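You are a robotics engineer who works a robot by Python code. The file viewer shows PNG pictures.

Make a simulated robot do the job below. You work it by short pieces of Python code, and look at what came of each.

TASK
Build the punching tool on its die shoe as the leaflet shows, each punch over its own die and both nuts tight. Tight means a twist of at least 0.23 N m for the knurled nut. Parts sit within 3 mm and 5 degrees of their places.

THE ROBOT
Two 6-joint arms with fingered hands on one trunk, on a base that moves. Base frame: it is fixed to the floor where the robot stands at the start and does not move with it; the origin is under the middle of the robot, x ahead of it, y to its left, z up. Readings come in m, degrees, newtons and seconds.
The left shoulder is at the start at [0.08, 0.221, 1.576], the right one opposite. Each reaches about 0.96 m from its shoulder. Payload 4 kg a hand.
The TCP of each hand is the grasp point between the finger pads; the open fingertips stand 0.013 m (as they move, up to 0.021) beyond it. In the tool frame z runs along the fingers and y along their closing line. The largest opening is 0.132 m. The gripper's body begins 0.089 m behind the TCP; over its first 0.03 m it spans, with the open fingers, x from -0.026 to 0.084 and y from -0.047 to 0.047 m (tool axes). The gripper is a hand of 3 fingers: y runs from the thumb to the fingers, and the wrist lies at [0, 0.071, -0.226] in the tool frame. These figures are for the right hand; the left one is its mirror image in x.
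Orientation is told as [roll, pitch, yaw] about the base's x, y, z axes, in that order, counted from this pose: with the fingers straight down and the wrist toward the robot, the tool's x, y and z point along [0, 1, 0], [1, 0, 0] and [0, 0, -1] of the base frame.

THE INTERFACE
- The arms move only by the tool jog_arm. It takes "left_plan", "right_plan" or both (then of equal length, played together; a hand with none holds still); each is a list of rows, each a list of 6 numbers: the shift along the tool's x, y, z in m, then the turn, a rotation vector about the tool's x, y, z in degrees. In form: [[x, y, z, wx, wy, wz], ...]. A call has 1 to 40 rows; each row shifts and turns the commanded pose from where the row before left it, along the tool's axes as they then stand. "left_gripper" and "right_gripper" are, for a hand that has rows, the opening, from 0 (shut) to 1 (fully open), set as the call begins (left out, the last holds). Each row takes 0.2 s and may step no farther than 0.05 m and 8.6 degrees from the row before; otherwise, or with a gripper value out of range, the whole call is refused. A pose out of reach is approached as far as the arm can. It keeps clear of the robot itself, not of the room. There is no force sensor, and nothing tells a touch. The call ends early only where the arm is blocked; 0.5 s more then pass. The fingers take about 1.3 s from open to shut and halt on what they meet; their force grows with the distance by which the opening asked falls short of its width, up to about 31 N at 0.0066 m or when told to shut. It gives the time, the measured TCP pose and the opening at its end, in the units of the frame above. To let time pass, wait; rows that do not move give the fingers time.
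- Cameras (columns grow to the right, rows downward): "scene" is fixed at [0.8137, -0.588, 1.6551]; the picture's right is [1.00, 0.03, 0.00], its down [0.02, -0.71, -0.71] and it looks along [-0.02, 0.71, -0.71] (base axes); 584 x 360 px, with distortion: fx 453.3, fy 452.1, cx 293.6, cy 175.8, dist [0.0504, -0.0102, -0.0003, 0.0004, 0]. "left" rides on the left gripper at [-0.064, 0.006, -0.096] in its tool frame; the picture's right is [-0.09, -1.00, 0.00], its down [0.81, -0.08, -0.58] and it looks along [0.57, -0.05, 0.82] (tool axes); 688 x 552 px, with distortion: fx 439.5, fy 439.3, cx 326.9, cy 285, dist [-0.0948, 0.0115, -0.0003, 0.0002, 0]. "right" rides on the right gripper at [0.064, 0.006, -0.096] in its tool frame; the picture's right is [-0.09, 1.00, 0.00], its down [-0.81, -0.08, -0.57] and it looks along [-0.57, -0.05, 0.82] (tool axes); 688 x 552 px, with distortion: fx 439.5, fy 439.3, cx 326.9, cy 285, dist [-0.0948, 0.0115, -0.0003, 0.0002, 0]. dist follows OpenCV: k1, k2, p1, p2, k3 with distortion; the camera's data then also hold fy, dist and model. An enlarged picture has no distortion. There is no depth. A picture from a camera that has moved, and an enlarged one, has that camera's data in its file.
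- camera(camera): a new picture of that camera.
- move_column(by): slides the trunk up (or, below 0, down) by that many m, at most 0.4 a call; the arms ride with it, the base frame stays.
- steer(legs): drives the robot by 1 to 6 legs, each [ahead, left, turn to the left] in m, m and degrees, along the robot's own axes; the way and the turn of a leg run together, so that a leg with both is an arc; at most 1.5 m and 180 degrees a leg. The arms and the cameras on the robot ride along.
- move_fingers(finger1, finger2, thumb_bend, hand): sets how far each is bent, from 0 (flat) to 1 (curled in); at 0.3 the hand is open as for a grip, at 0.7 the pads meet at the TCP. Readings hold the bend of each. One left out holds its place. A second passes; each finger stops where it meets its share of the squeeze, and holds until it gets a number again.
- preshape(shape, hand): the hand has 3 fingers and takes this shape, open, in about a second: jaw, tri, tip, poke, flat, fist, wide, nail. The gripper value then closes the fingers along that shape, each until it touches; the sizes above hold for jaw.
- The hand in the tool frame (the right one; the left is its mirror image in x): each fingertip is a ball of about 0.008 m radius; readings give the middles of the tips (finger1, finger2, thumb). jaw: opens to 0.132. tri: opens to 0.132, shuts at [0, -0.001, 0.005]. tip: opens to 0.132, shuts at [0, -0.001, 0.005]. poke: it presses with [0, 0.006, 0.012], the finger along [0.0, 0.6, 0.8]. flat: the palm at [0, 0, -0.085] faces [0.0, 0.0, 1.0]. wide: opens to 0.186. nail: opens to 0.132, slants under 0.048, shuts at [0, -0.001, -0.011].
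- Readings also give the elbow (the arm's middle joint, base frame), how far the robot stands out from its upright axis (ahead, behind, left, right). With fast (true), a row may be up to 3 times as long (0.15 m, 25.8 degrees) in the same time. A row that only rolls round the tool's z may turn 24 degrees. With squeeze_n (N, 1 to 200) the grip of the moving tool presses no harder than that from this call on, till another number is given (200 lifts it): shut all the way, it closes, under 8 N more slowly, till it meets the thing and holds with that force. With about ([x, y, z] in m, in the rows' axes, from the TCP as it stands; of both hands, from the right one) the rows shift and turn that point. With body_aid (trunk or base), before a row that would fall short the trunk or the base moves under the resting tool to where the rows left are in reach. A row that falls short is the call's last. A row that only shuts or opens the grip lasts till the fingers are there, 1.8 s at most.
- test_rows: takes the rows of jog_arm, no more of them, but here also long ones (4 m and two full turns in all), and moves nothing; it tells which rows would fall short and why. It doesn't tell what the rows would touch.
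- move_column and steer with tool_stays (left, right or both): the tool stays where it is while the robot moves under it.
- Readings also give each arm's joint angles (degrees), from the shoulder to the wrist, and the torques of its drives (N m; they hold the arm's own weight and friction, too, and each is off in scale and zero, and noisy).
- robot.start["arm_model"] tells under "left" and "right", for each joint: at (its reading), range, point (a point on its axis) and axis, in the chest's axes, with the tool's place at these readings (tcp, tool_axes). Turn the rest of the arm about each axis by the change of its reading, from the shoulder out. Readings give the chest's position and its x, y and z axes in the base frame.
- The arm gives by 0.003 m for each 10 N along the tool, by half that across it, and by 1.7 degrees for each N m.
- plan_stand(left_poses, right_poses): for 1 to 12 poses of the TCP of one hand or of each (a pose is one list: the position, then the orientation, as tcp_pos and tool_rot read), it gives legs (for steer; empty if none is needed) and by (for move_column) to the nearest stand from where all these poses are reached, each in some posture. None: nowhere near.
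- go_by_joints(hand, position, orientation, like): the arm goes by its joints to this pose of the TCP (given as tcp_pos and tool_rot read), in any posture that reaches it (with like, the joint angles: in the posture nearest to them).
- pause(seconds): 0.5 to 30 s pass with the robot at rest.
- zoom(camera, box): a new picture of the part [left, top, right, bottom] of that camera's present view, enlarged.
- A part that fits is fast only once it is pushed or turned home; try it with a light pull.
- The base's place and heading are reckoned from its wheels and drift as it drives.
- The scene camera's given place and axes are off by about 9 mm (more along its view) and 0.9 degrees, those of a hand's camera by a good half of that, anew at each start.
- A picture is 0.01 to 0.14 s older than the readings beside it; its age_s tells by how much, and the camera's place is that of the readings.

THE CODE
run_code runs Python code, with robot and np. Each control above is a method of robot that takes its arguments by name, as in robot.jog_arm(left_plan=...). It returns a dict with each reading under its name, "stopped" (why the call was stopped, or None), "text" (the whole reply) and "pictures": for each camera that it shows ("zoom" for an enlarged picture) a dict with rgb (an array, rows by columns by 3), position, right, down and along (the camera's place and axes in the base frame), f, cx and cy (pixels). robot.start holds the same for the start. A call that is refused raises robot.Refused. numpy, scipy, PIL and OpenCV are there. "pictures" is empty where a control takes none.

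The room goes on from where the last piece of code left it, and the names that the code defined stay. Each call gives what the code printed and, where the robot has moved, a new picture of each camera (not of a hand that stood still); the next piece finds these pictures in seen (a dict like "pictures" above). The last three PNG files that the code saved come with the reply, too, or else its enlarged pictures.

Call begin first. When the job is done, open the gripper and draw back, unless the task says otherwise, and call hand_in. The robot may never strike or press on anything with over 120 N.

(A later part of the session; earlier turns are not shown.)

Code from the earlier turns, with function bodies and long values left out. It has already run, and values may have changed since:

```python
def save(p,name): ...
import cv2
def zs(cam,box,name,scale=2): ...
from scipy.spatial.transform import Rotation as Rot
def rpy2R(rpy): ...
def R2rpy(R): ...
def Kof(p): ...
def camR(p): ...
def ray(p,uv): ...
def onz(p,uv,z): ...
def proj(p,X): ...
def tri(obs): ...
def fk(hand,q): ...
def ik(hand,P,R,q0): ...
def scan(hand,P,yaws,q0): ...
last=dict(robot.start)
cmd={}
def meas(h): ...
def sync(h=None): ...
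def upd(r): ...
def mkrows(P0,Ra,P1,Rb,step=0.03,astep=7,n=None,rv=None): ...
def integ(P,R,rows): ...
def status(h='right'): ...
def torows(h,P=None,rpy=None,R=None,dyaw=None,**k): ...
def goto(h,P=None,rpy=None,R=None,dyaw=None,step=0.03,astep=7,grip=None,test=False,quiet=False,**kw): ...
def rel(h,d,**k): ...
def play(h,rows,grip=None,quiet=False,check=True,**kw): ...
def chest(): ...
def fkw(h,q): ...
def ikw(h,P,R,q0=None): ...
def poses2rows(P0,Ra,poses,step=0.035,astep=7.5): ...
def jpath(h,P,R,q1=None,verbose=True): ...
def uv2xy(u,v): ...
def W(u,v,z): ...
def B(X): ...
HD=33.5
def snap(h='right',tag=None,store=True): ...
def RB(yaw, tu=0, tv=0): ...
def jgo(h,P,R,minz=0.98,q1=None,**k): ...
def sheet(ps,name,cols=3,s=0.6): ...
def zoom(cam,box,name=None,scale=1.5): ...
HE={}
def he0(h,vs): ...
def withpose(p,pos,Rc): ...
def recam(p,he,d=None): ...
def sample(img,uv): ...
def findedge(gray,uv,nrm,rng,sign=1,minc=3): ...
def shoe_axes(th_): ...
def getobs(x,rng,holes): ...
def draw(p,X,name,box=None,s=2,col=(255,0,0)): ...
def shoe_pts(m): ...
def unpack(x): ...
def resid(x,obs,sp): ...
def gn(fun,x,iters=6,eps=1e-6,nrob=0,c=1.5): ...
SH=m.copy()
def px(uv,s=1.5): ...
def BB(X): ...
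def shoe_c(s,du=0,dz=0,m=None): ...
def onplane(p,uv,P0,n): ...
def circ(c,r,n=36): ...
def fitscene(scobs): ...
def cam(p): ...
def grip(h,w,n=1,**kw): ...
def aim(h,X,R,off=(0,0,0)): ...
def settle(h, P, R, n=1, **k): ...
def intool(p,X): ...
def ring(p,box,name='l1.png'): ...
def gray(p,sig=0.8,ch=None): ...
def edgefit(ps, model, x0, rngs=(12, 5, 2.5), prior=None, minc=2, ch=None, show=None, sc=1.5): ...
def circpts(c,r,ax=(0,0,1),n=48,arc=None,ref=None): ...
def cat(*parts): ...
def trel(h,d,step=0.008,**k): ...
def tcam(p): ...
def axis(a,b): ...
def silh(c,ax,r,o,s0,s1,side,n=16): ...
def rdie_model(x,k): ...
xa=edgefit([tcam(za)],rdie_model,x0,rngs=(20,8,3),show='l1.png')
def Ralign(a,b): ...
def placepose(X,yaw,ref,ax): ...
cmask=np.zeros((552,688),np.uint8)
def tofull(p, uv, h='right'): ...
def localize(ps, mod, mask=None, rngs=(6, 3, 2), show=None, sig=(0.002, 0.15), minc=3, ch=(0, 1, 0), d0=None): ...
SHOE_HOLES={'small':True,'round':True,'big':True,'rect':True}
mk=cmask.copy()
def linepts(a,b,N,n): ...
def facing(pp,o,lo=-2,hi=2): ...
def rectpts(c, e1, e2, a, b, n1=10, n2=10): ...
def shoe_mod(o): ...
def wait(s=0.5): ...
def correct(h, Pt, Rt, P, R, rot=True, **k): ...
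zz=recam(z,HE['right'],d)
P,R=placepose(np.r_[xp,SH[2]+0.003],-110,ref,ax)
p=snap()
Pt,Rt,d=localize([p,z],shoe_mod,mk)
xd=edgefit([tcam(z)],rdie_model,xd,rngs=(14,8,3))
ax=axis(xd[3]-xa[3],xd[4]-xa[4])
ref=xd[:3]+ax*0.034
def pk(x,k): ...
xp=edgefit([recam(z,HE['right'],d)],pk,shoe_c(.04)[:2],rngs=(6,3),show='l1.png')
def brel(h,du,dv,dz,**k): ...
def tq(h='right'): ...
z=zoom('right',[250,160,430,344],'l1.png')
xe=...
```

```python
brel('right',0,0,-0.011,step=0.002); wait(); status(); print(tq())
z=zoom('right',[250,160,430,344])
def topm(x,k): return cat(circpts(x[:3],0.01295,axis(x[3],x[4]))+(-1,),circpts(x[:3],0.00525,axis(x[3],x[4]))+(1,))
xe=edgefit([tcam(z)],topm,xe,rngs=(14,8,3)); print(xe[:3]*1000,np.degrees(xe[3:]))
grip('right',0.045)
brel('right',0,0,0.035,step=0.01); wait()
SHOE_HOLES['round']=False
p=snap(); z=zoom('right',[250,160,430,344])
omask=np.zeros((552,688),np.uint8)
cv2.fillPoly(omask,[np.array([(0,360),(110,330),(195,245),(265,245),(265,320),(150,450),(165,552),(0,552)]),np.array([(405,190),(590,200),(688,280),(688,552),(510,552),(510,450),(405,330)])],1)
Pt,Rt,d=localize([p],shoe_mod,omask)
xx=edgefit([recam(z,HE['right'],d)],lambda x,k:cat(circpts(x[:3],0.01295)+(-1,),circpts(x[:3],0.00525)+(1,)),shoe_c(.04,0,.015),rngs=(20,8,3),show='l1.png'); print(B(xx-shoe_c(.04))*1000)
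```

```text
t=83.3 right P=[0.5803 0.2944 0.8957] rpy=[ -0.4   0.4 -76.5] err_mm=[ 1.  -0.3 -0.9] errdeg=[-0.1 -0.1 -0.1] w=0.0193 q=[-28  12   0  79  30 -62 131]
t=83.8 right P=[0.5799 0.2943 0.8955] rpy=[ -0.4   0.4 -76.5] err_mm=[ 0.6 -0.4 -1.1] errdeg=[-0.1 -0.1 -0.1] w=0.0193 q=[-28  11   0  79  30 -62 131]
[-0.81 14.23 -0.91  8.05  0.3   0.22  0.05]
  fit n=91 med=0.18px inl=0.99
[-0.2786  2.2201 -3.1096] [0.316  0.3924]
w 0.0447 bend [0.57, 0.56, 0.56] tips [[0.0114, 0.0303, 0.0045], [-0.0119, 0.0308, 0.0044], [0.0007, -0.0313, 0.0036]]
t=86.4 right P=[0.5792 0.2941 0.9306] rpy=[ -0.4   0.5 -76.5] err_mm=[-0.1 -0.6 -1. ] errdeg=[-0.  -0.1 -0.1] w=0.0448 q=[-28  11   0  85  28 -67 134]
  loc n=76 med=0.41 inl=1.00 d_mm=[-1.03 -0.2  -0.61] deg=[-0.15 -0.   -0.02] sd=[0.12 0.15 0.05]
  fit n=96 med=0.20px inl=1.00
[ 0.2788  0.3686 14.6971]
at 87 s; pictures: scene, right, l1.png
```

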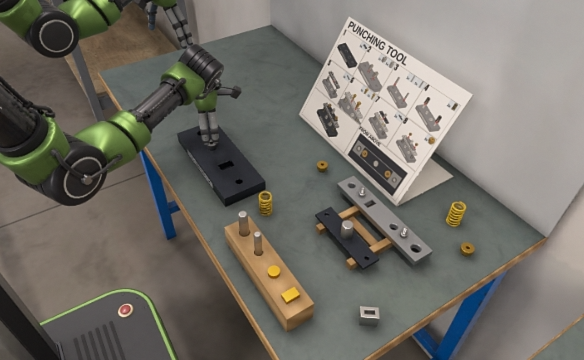

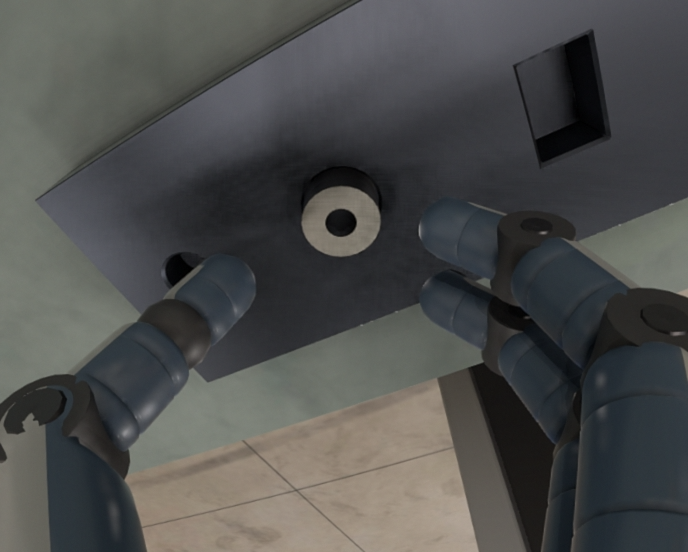

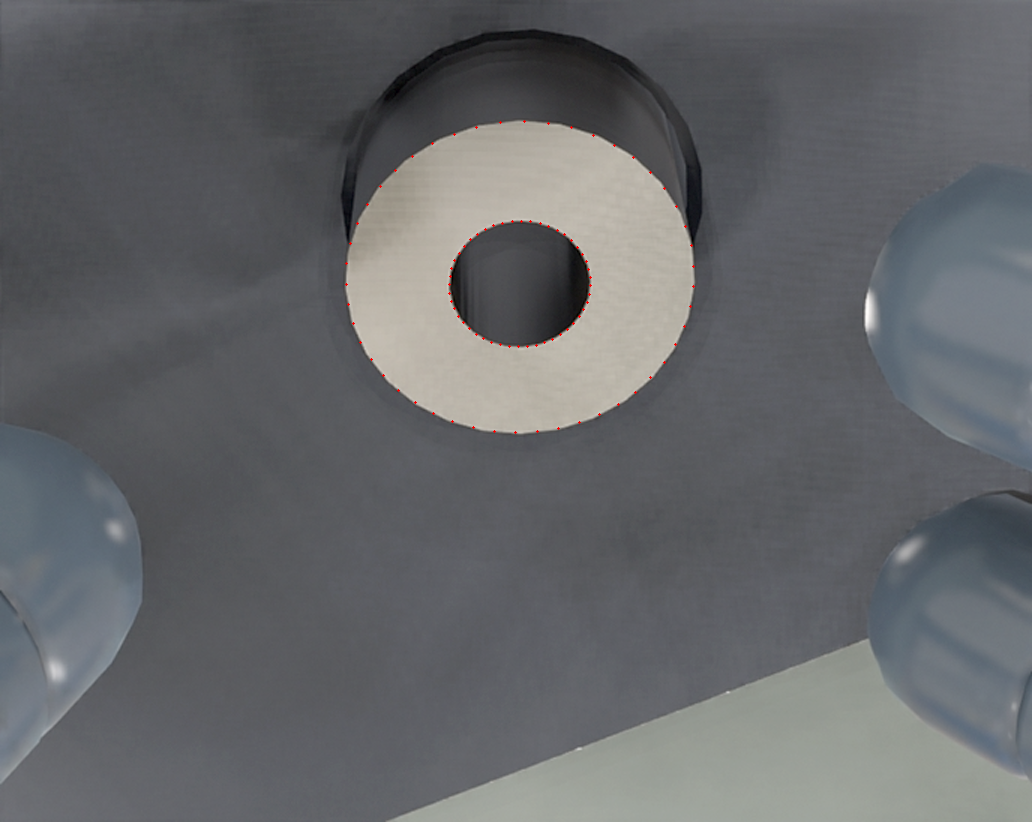

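```python
goto('right',W(0.65,-0.10,1.0),R=RB(-110))
goto('right',W(0.69,-0.3,1.0),R=RB(-115))
goto('right',W(0.7048,-0.6596,0.98),R=RB(-125.2))
goto('right',W(0.7048,-0.6596,0.91),R=RB(-125.2),step=0.015); wait()
z=zoom('right',[230,140,450,316+20])
def Rof(x): return Rot.from_rotvec(x[3:6]).as_matrix()
def sdie_top(x,k):
    R=Rof(x); c=x[:3]; e1,e2,e3=R.T
    return cat(rectpts(c+e3*0.0006,e1,e2,0.034,0.022,20,14)+(0,))
print(intool(z,W(0.7048,-0.6596,0.884)))
draw(tcam(z),sdie_top(np.r_[intool(z,W(0.7048,-0.6596,0.884)),0,0,0],0)[0],'l1.png',s=1.5);
```

```text
t=88.0 right P=[0.5978 0.2749 0.9985] rpy=[  0.2   0.  -76.5] err_mm=[ 0.6 -0.5 -1.5] errdeg=[ 0.  -0.2 -0. ] w=0.0448 q=[-26  11   0  97  27 -78 137]
t=90.5 right P=[0.7394 0.1303 0.9989] rpy=[  0.1  -0.1 -81.8] err_mm=[-1.6 -0.4 -1.1] errdeg=[-0.1 -0.1 -0.3] w=0.0448 q=[  1  10   0  99  36 -89 120]
t=94.1 right P=[ 0.9513 -0.1641  0.9794] rpy=[ -0.3   0.  -91.9] err_mm=[-0.5 -3.1 -0.6] errdeg=[ 0.   0.3 -0.2] w=0.0448 q=[ 39  31   0  65  40 -97  91]
t=95.6 right P=[ 0.9505 -0.1636  0.9085] rpy=[ -0.4   0.1 -91.8] err_mm=[-1.3 -2.6 -1.5] errdeg=[ 0.1  0.4 -0.1] w=0.0448 q=[ 39  33   0  50  40 -86  82]
[ 0.0017 -0.0026  0.0245]
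at 96 s; pictures: scene, right, l1.png
```

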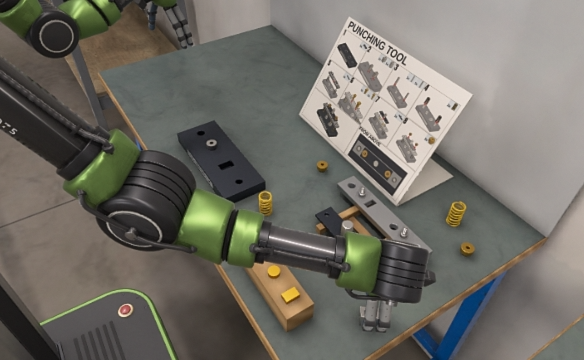

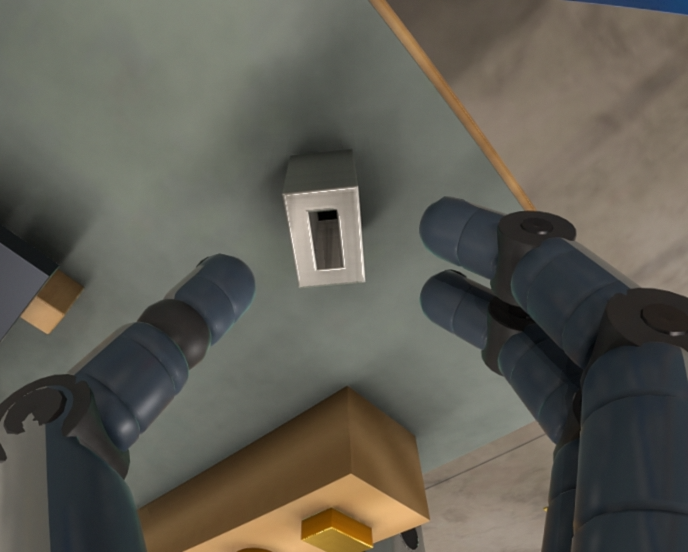

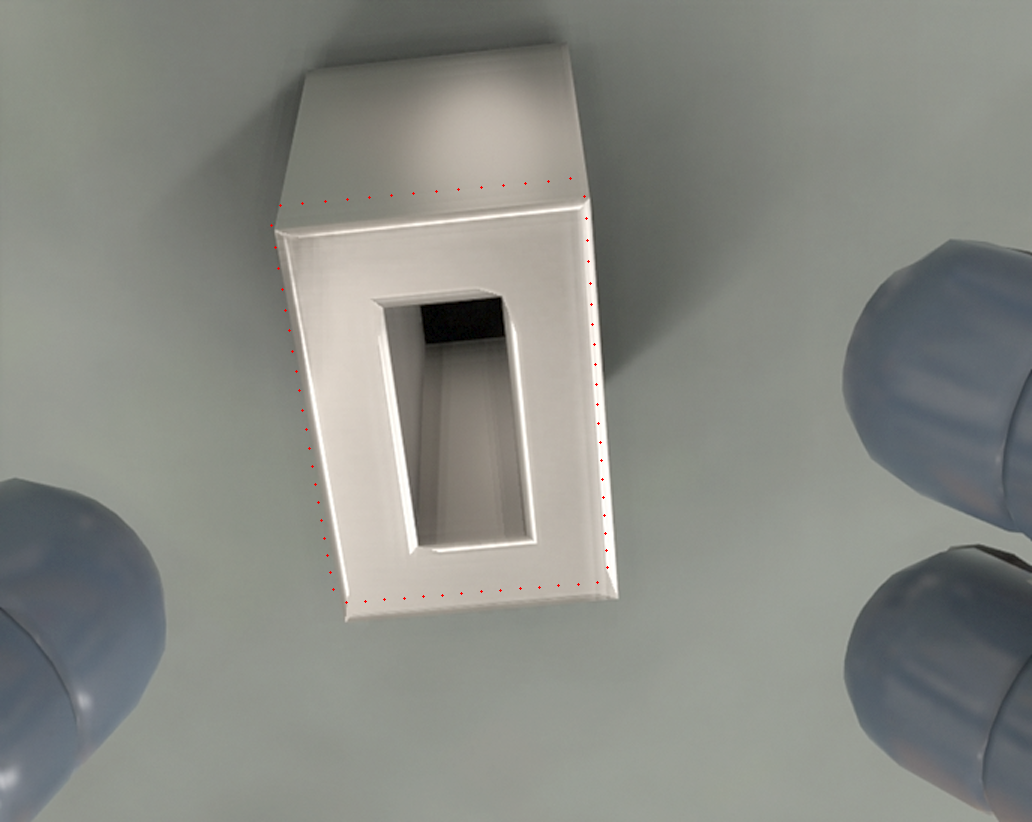

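```python
def pnp(p,uv,Xm,x0,prior=None):
    def f(x): 
        r=(proj(p,x[:3]+np.array(Xm)@Rof(x).T)-uv).ravel()
        return np.r_[r,prior(x)] if prior else r
    x,r,C=gn(f,np.array(x0,float),iters=15); print('  pnp rms',np.sqrt(np.mean(r[:2*len(uv)]**2)).round(2)); return x
def show6(x,t=''): print(t,np.round(x[:3]*1000,2),np.round(np.degrees(x[3:6]),2),np.round(x[6:]*1000,2))
Xm=np.array([(17,-11,.8),(17,11,.8),(-17,11,.8),(-17,-11,.8),(17,-11,34),(17,11,34)])/1000
xs=pnp(tcam(z),px([(275,229),(590,196),(619,599),(346,622),(306,70),(568,44)]),Xm,[0,0,0.024,0,0,0]); show6(xs)
def sdie(x,k):
    R=Rof(x); c=x[:3]; f=lambda *a:c+R@(np.array(a)/1000); e1,e2,e3=R.T
    return cat(linepts(f(17,-11,.8),f(-17,-11,.8),-e2,20)+(-1,),linepts(f(17,11,.8),f(-17,11,.8),e2,20)+(-1,),linepts(f(-17,-11,.3),f(-17,11,.3),-e1,14)+(0,),
      linepts(f(17,-11,34),f(17,11,34),e1,14)+(0,),linepts(f(17,-11,2),f(17,-11,33),-e2,14)+(0,),linepts(f(17,11,2),f(17,11,33),e2,14)+(0,))
xs0=edgefit([tcam(z)],sdie,xs,rngs=(3,2),show='l1.png'); show6(xs0)
```

```text
pnp rms 0.56
 [ 0.51 -2.08 23.42] [ 0.18 -0.32 -0.55] []
  fit n=67 med=0.20px inl=1.00
 [ 0.65 -2.15 23.12] [ 0.04 -0.22 -0.5 ] []
at 96 s; pictures: l1.png
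```

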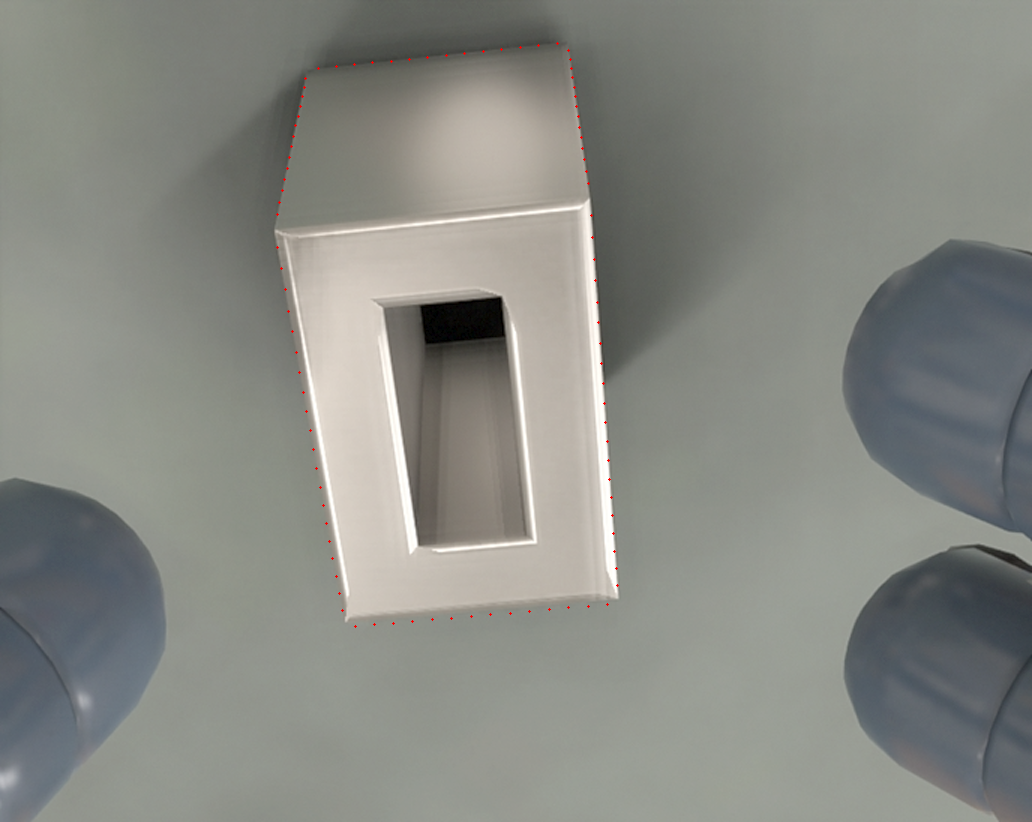

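```python
def sdie(x,k):
    R=Rof(x); c=x[:3]; f=lambda *a:c+R@(np.array(a)/1000); e1,e2,e3=R.T
    return cat(linepts(f(17,-11,.8),f(-17,-11,.8),-e2,20)+(0,),linepts(f(17,11,.8),f(-17,11,.8),e2,20)+(0,),linepts(f(-17,-11,.8),f(-17,11,.8),-e1,14)+(0,),
      linepts(f(17,-11,34),f(17,11,34),e1,14)+(0,),linepts(f(17,-11,2),f(17,-11,33),-e2,14)+(0,),linepts(f(17,11,2),f(17,11,33),e2,14)+(0,))
goto('right',cmd['right'][0]+cmd['right'][1]@np.array([0.0005,-0.0017,0.01]),R=cmd['right'][1]@Rot.from_rotvec([0,0,np.radians(-0.5)]).as_matrix(),step=0.008)
trel('right',[0,0,0.016]); wait()
za=zoom('right',[230,170,450,366]); xs1=edgefit([tcam(za)],sdie,np.array([0,-.0004,-.0025,0,0,0]),rngs=(20,8,3,2),show='l1.png'); show6(xs1)
```

```text
t=96.9 right P=[ 0.9516 -0.162   0.8986] rpy=[ -0.4  -0.1 -91.4] err_mm=[-0.7 -2.7 -1.4] errdeg=[-0.1  0.4 -0.2] w=0.0448 q=[ 39  34   0  46  40 -85  80]
t=97.7 right P=[ 0.9516 -0.1604  0.8831] rpy=[ -0.4   0.1 -91.4] err_mm=[-0.7 -1.1 -0.9] errdeg=[ 0.1  0.4 -0.2] w=0.0448 q=[ 39  35   0  41  40 -82  78]
  fit n=78 med=0.22px inl=1.00
 [-1.97  0.55 -0.25] [ 0.06  0.83 -0.  ] []
at 98 s; pictures: scene, right, l1.png
```

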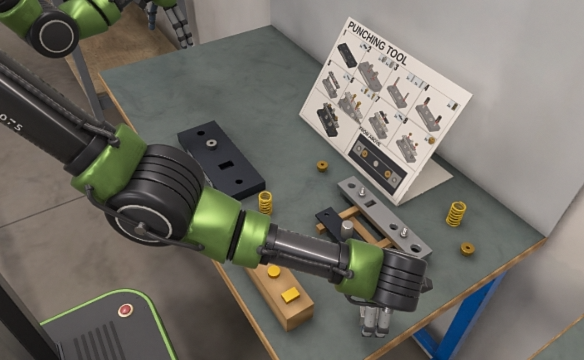

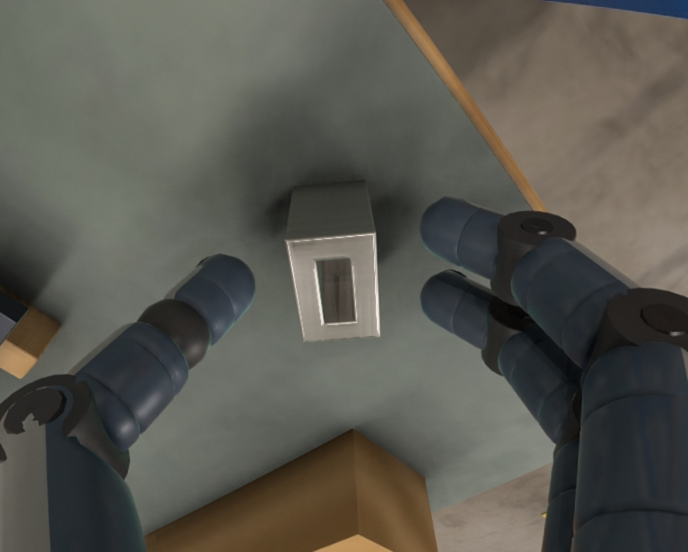

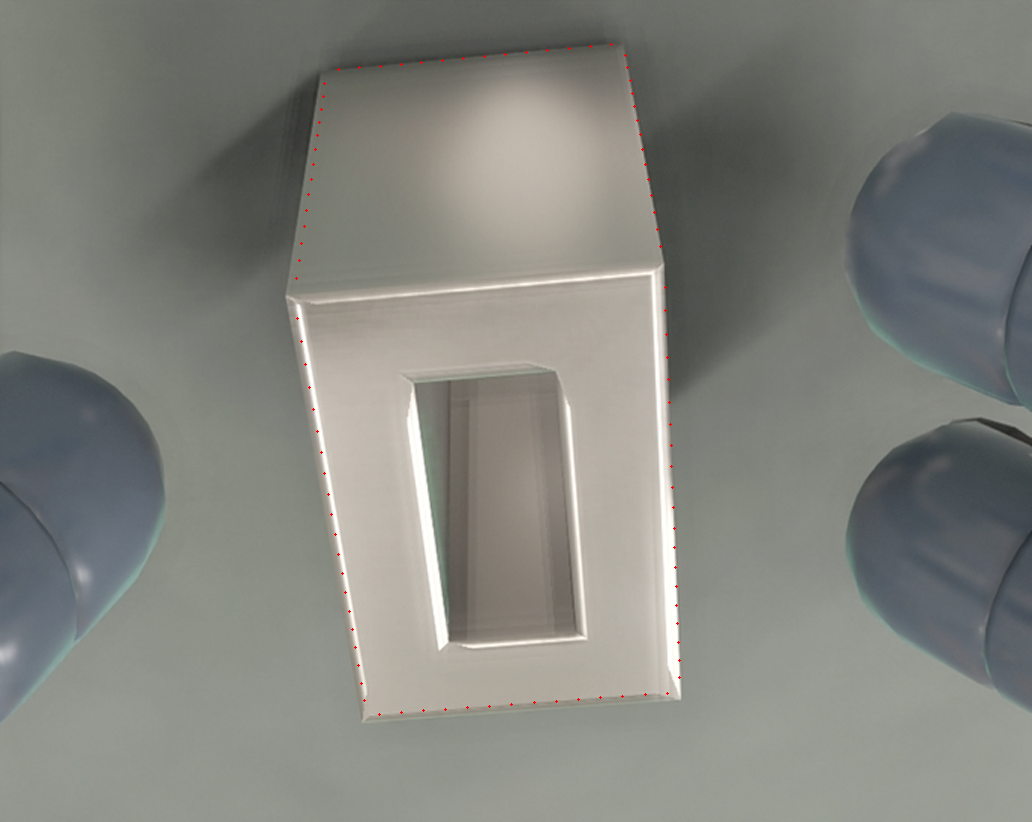

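```python
xs1=pnp(tcam(za),px([(286,296),(664,263),(681,699),(362,721),(320,71),(624,43)]),Xm,[0,0,0.0,0,0,0]); show6(xs1)
grip('right',0,squeeze_n=20); wait()
rel('right',[0,0,0.06],step=0.01); wait(); print(last['right_fingertips'])
zb=zoom('right',[230,170,450,366],'l1.png')
```

```text
pnp rms 0.65
 [-0.9   0.44 -1.97] [ 0.06  0.13 -0.02] []
w 0.0183 bend [0.65, 0.65, 0.64] tips [[0.0127, 0.0157, 0.005], [-0.0118, 0.0163, 0.0051], [0.0008, -0.017, 0.003]]
t=102.4 right P=[ 0.9517 -0.1601  0.945 ] rpy=[ -0.5   0.  -91.4] err_mm=[-0.6 -0.8  1. ] errdeg=[ 0.   0.5 -0.2] w=0.0183 q=[ 39  31   0  58  40 -92  87]
[[0.0127, 0.0157, 0.005], [-0.0118, 0.0163, 0.0051], [0.0008, -0.017, 0.003]]
at 103 s; pictures: scene, right, l1.png
```

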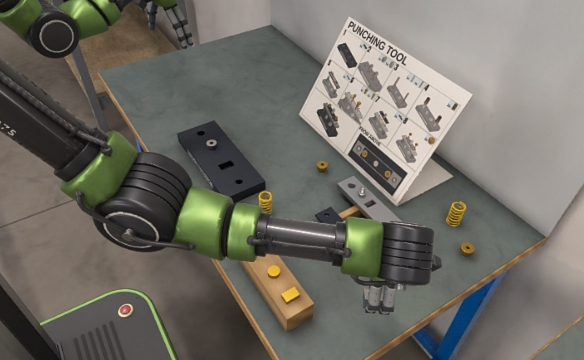

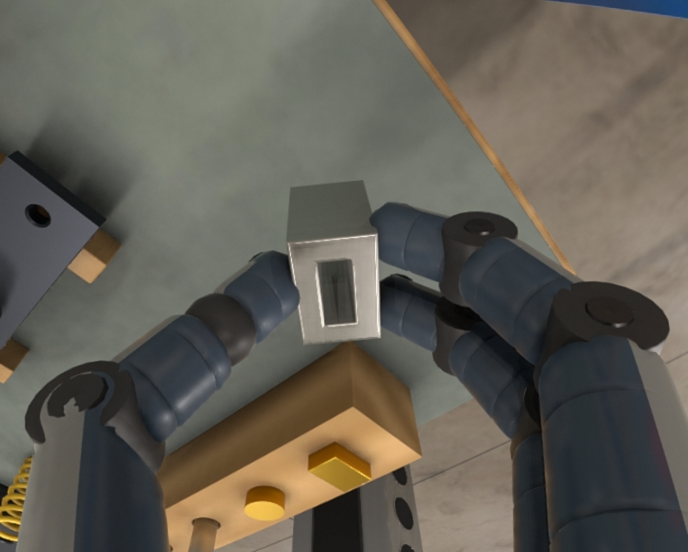

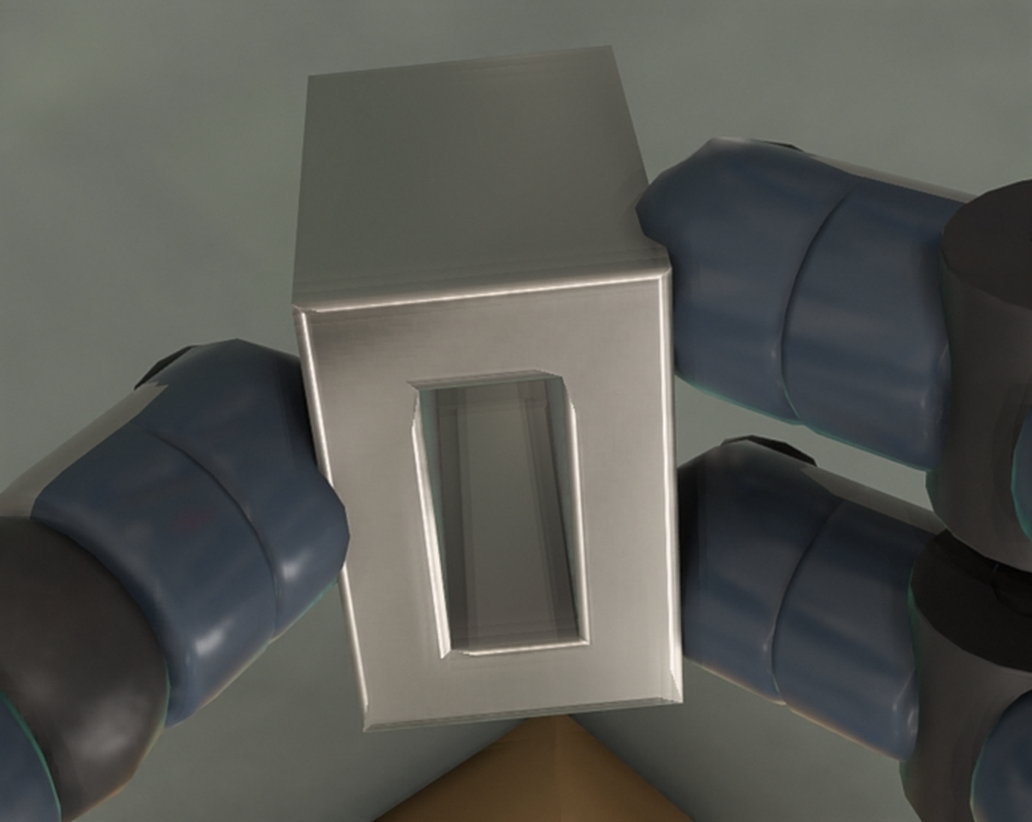

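```python
xs2=pnp(tcam(zb),px([(291,306),(671,266),(683,703),(364,731),(308,75),(611,45)]),Xm,xs1); show6(xs2)
def toolfor(c,Rp,x):
    R=Rp@Rof(x).T; return np.array(c)-R@x[:3],R
eu,ev=shoe_axes(SH[3]); Rp=np.array([eu,-ev,[0,0,-1]]).T
goto('right',W(0.70,-0.64,1.0),R=RB(-120))
goto('right',W(0.68,-0.3,1.0),R=RB(-100))
P,R=toolfor(shoe_c(-.04,0,0.12),Rp,xs2); goto('right',P,R=R)
P,R=toolfor(shoe_c(-.04,0,0.0345+0.015),Rp,xs2); goto('right',P,R=R,step=0.015); wait(1)
p=snap(); z=zoom('right',[230,150,450,366])
mk=cmask.copy(); cv2.rectangle(mk,(280,175),(390,350),1,-1)
Pt,Rt,d=localize([p,z],shoe_mod,mk,show=['l1.png'])
def overlay_die(z,d,x,name):
    c=recam(z,HE['right'],d); P,R=z['tcp']; P=P+d[:3]; R=Rot.from_rotvec(d[3:]).as_matrix()@R
    X=np.r_[rectpts(shoe_c(-.04),eu,ev,.0374,.0254,20,14)[0],P+sdie(x,0)[0]@R.T]
    draw(c,X,name,s=1.5)
overlay_die(z,d,xs2,'l2.png'); print(last['right_fingertips'])
```

```text
pnp rms 0.48
 [-0.9   0.74 -2.73] [2.21 0.43 0.33] []
t=104.0 right P=[ 0.9361 -0.1501  1.0018] rpy=[  0.2   0.1 -86.8] err_mm=[-0.9 -2.8  1.8] errdeg=[ 0.1 -0.2 -0.3] w=0.0182 q=[  38   29    0   72   41 -103   91]
t=107.6 right P=[0.7327 0.1239 0.9993] rpy=[  0.2   0.1 -66.4] err_mm=[ 0.1 -1.3 -0.7] errdeg=[ 0.2 -0.1  0.1] w=0.0182 q=[  2  11   0  98  40 -98 108]
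t=109.1 right P=[0.6251 0.2267 0.9965] rpy=[ -0.5  -2.1 -54.8] err_mm=[-0.2 -0.  -0.4] errdeg=[ 0.1  0.1 -0.3] w=0.0182 q=[-18  12   0  96  36 -95 114]
t=110.7 right P=[0.624  0.2251 0.9249] rpy=[ -0.4  -2.1 -54.6] err_mm=[-1.3 -1.6 -1.5] errdeg=[ 0.1  0.  -0.1] w=0.0184 q=[-18  10   0  86  36 -85 107]
  loc n=40 med=0.51 inl=1.00 d_mm=[0.17 0.32 0.43] deg=[-0.09 -0.02 -0.  ] sd=[0.2  0.31 0.32]
[[0.0115, 0.015, 0.004], [-0.0122, 0.0153, 0.0056], [-0.0003, -0.0183, 0.0041]]
at 112 s; pictures: scene, right, l1.png, l2.png
```

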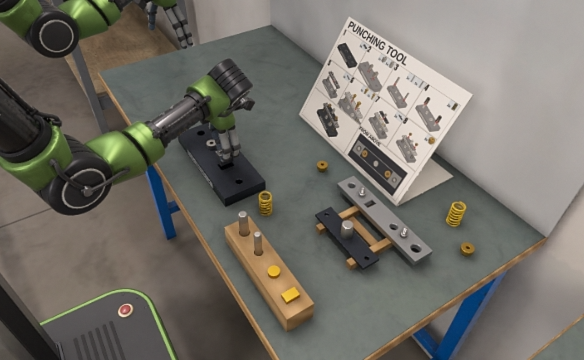

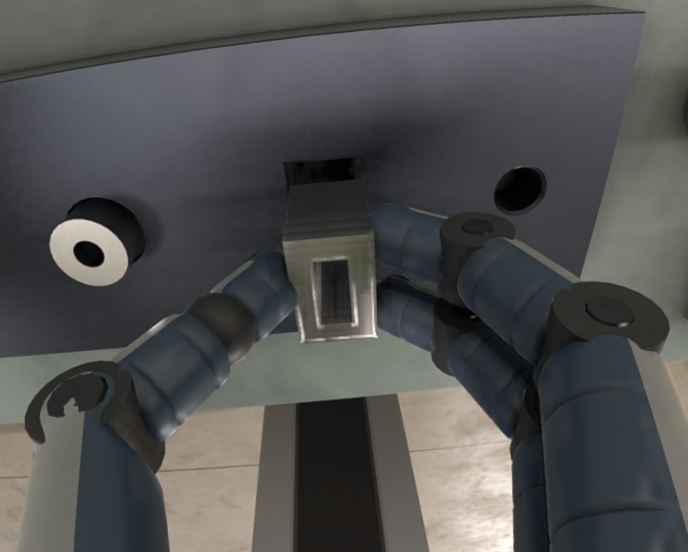

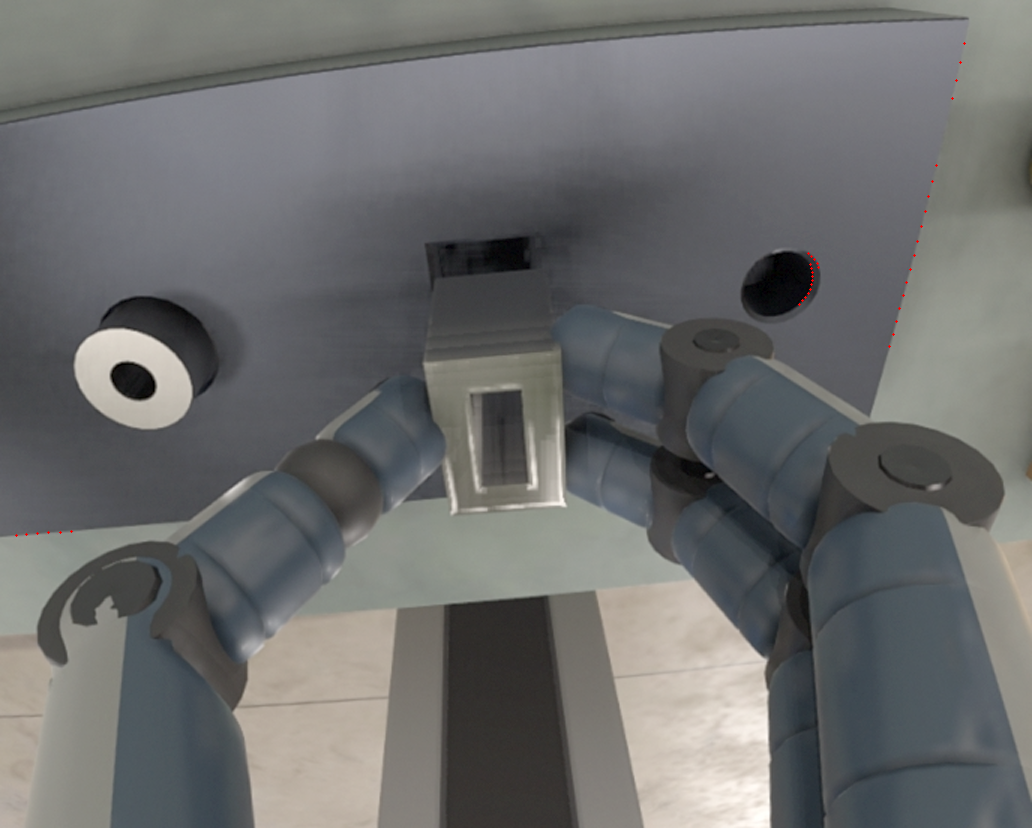

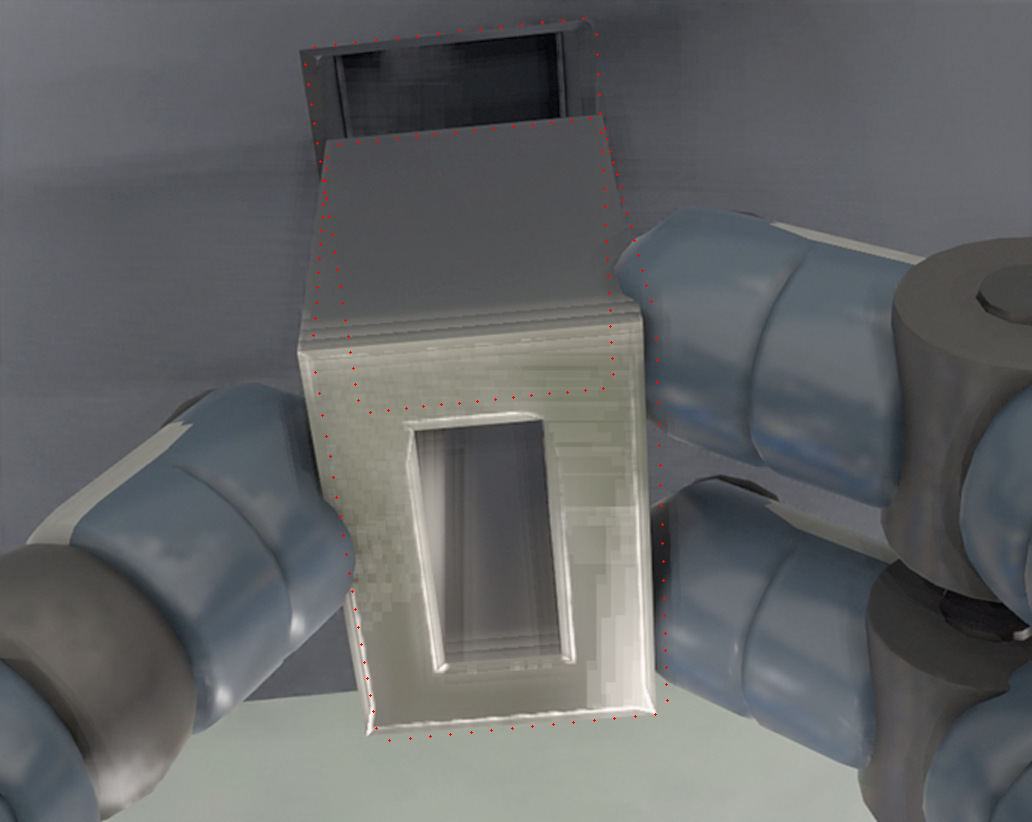

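```python
xs3=pnp(tcam(z),px([(298,351),(643,317),(657,714),(368,737),(326,141),(601,113)]),Xm,xs2); show6(xs3)
RD=xx.copy()
_sm=shoe_mod
def shoe_mod2(o): return cat(_sm(o),circpts(RD,0.01295)+(-1,),circpts(RD,0.00525,n=24)+(1,))
Pt,Rt,d=localize([p,z],shoe_mod2,mk)
P,R=toolfor(shoe_c(-.04,0,0.0345+0.004),Rp,xs3)
correct('right',Pt,Rt,P,R,step=0.004,astep=1); wait(1)
p=snap(); z=zoom('right',[230,150,450,366])
Pt,Rt,d=localize([p,z],shoe_mod2,mk)
overlay_die(z,d,xs3,'l2.png'); print(last['right_fingertips'])
print('bottom rel pocket',B(Pt+Rt@(xs3[:3]+Rof(xs3)@[0,0,.0345])-shoe_c(-.04))*1000, np.degrees(Rot.from_matrix(Rt@Rof(xs3)@Rp.T).as_rotvec()))
```

```text
pnp rms 0.43
 [-0.51 -0.06 -2.95] [0.86 0.57 0.08] []
  loc n=115 med=0.50 inl=0.98 d_mm=[-0.11 -0.11 -0.13] deg=[-0.12 -0.15  0.13] sd=[0.06 0.09 0.03]
  correction mm [ 1.43  0.01 -9.89] deg [ 0.98  1.09 -0.26]
t=112.6 right P=[0.6273 0.2269 0.9156] rpy=[ -0.9  -0.9 -54.5] err_mm=[ 0.8 -0.6 -0.9] errdeg=[-0.2  0.   0.2] w=0.0184 q=[-17  11   0  84  38 -84 105]
  loc n=102 med=0.60 inl=0.99 d_mm=[-1.15 -0.77 -0.51] deg=[-0.08 -0.19  0.03] sd=[0.07 0.08 0.03]
[[0.0115, 0.015, 0.004], [-0.0122, 0.0153, 0.0056], [-0.0003, -0.0183, 0.0041]]
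bottom rel pocket [ 0.6356 -0.2982  4.0224] [-0.2454 -0.0251  0.251 ]
at 114 s; pictures: scene, right, l2.png
```

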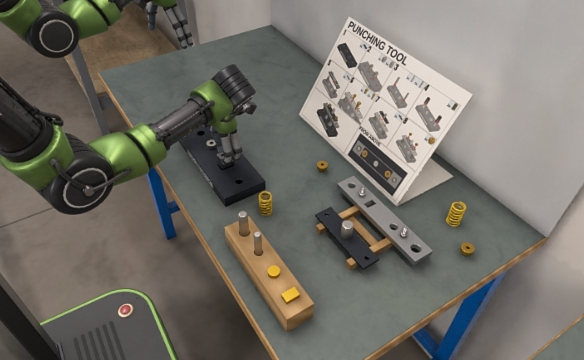

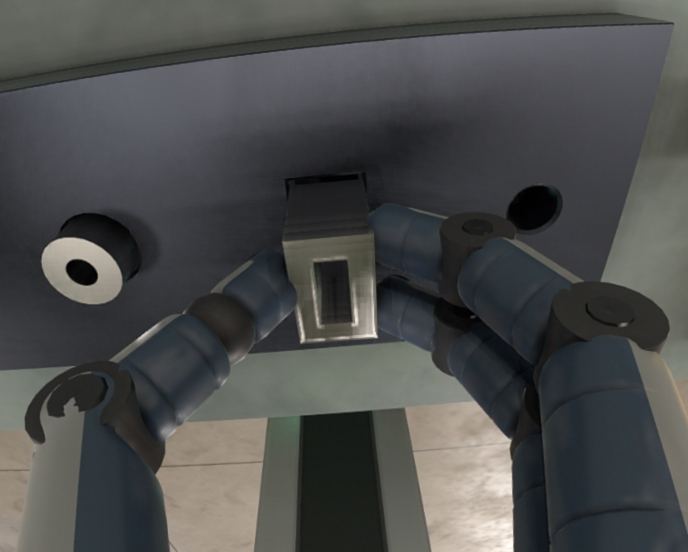

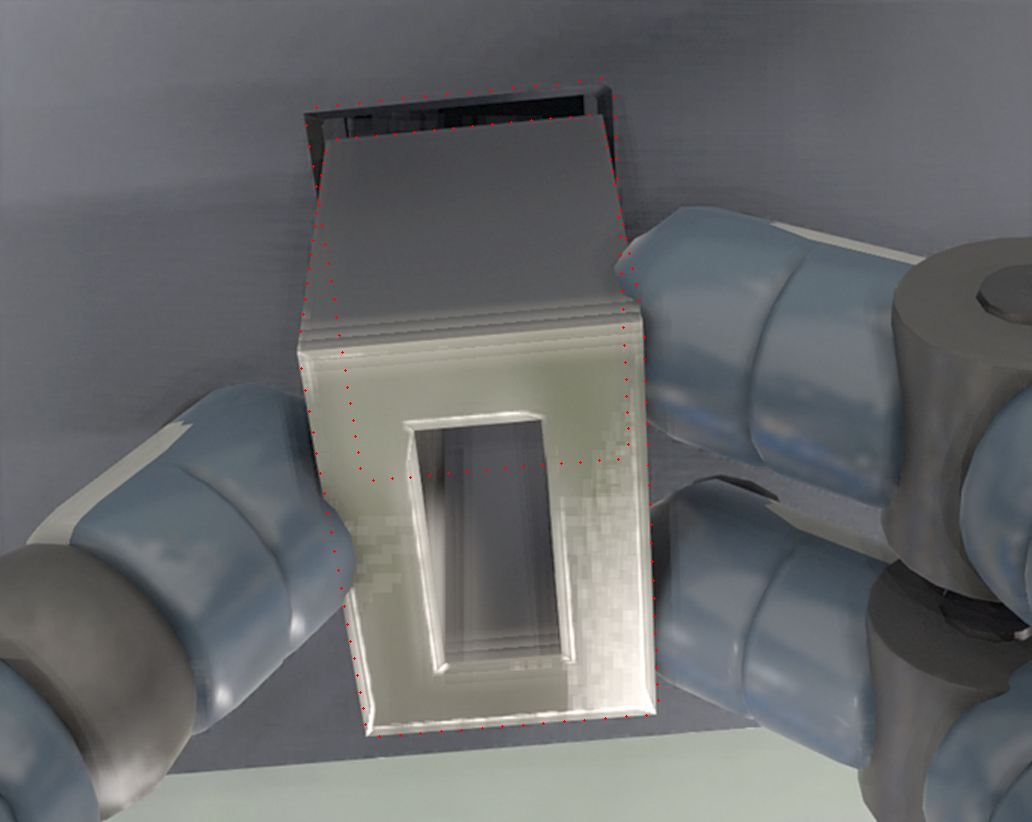

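```python
print(tq())
brel('right',-0.0008,0.0003,-0.002); brel('right',0,0,-0.009,step=0.002); wait(); status(); print(tq())
p=snap(); z=zoom('right',[230,150,450,366])
Pt,Rt,d=localize([p,z],shoe_mod2,mk)
overlay_die(z,d,xs3,'l2.png'); print(last['right_fingertips'])
print('bottom rel pocket',B(Pt+Rt@(xs3[:3]+Rof(xs3)@[0,0,.0345])-shoe_c(-.04))*1000, np.degrees(Rot.from_matrix(Rt@Rof(xs3)@Rp.T).as_rotvec()))
```

```text
[-0.8  13.85 -0.85  7.99  0.42 -0.08  0.15]
t=114.2 right P=[0.6261 0.2244 0.9139] rpy=[ -1.   -0.9 -54.6] err_mm=[ 0.5 -2.9 -0.6] errdeg=[-0.2  0.1  0.1] w=0.0184 q=[-17  11   0  84  38 -84 105]
t=115.5 right P=[0.6252 0.2262 0.9046] rpy=[ -0.7  -0.9 -54.5] err_mm=[-0.4 -1.1 -0.9] errdeg=[-0.1 -0.1  0.2] w=0.0175 q=[-18  11   0  82  38 -83 104]
t=116.0 right P=[0.6252 0.2261 0.9045] rpy=[ -0.7  -0.9 -54.5] err_mm=[-0.4 -1.2 -1. ] errdeg=[-0.1 -0.1  0.2] w=0.0174 q=[-18  11   0  82  38 -83 104]
[-0.48 13.59 -0.96  8.2   0.54 -0.16  0.15]
  loc n=119 med=0.52 inl=0.99 d_mm=[-0.69 -0.54  0.49] deg=[-0.12 -0.12  0.07] sd=[0.05 0.07 0.02]
[[0.0123, 0.0161, 0.0045], [-0.0123, 0.0149, 0.0058], [-0.0003, -0.0183, 0.0041]]
bottom rel pocket [-0.945   0.0855 -6.1831] [-0.2241 -0.0431  0.2922]
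at 116 s; pictures: scene, right, l2.png
```

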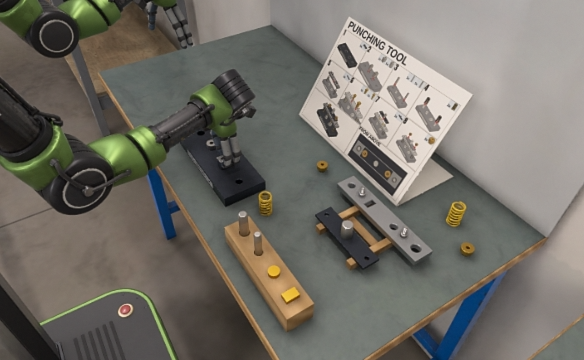

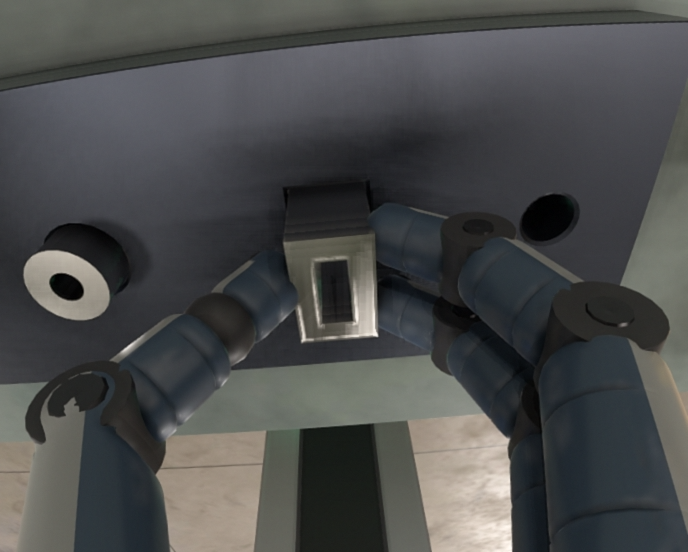

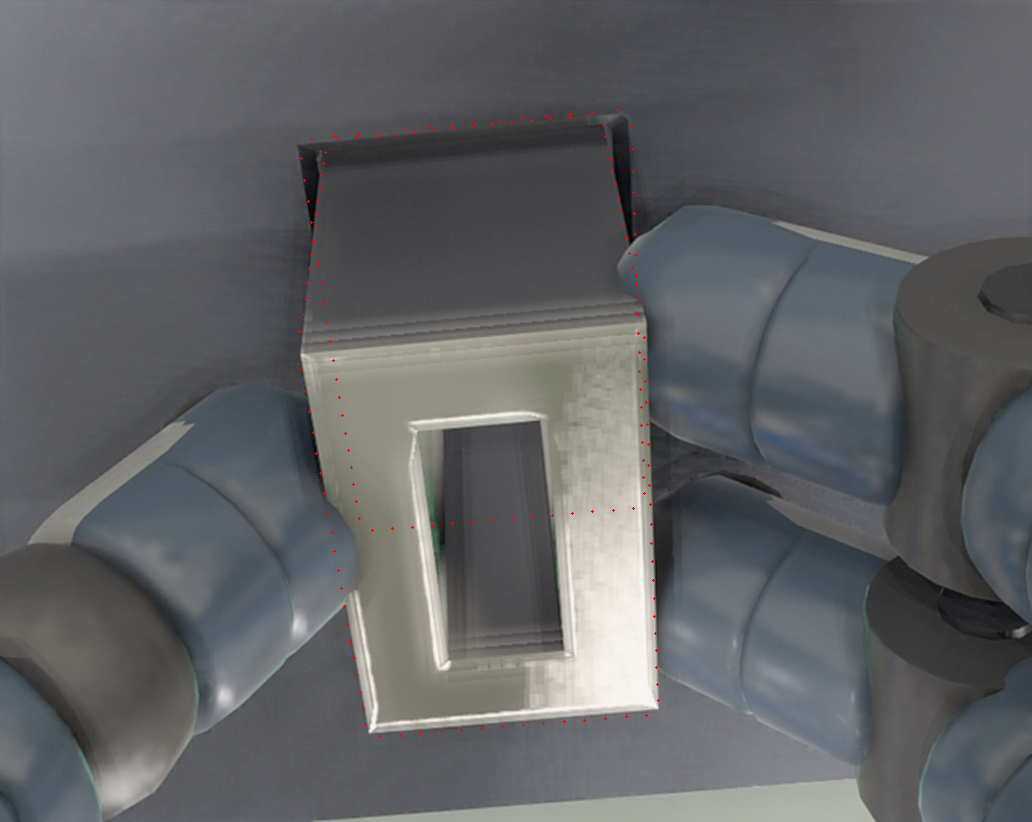

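```python
brel('right',0.0006,0,-0.002); brel('right',0,0,-0.009,step=0.002); wait(); status(); print(tq())
grip('right',0.045)
brel('right',0,0,0.035,step=0.01); wait(1)
SHOE_HOLES['rect']=False
p=snap(); z=zoom('right',[230,130,450,306],'l1.png')
Pt,Rt,d=localize([p],shoe_mod2,omask); zd=recam(z,HE['right'],d)
draw(zd,rectpts(shoe_c(-.04,0,0.0142),eu,ev,.034,.022,20,14)[0],'l1.png',s=1.5);
```

```text
t=116.5 right P=[0.6259 0.2258 0.903 ] rpy=[ -0.8  -0.9 -54.5] err_mm=[-0.2 -1.9 -0.5] errdeg=[-0.1 -0.   0.2] w=0.0174 q=[-18  11   0  82  38 -83 104]
t=117.6 right P=[0.6266 0.2251 0.8945] rpy=[ -0.8  -0.9 -54.5] err_mm=[ 0.5 -2.6  0. ] errdeg=[-0.1 -0.   0.2] w=0.0175 q=[-17  11   0  80  38 -82 103]
t=118.1 right P=[0.6267 0.225  0.8944] rpy=[ -0.7  -0.9 -54.5] err_mm=[ 0.6 -2.7 -0.1] errdeg=[-0.1 -0.1  0.2] w=0.0177 q=[-17  11   0  80  38 -82 103]
[-1.38 12.38 -0.64  6.21  0.3  -0.08  0.15]
w 0.0529 bend [0.57, 0.56, 0.51] tips [[0.0117, 0.0293, 0.0053], [-0.0123, 0.0311, 0.005], [0.0004, -0.039, 0.0033]]
t=120.8 right P=[0.6251 0.226  0.9274] rpy=[ -0.9  -0.8 -54.7] err_mm=[-1.  -1.7 -2.1] errdeg=[-0.1  0.1  0. ] w=0.0438 q=[-18  10   0  86  38 -86 107]
  loc n=125 med=0.57 inl=0.99 d_mm=[-0.88 -0.54 -0.17] deg=[-0.1  -0.15  0.1 ] sd=[0.06 0.1  0.03]
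at 122 s; pictures: scene, right, l1.png
```

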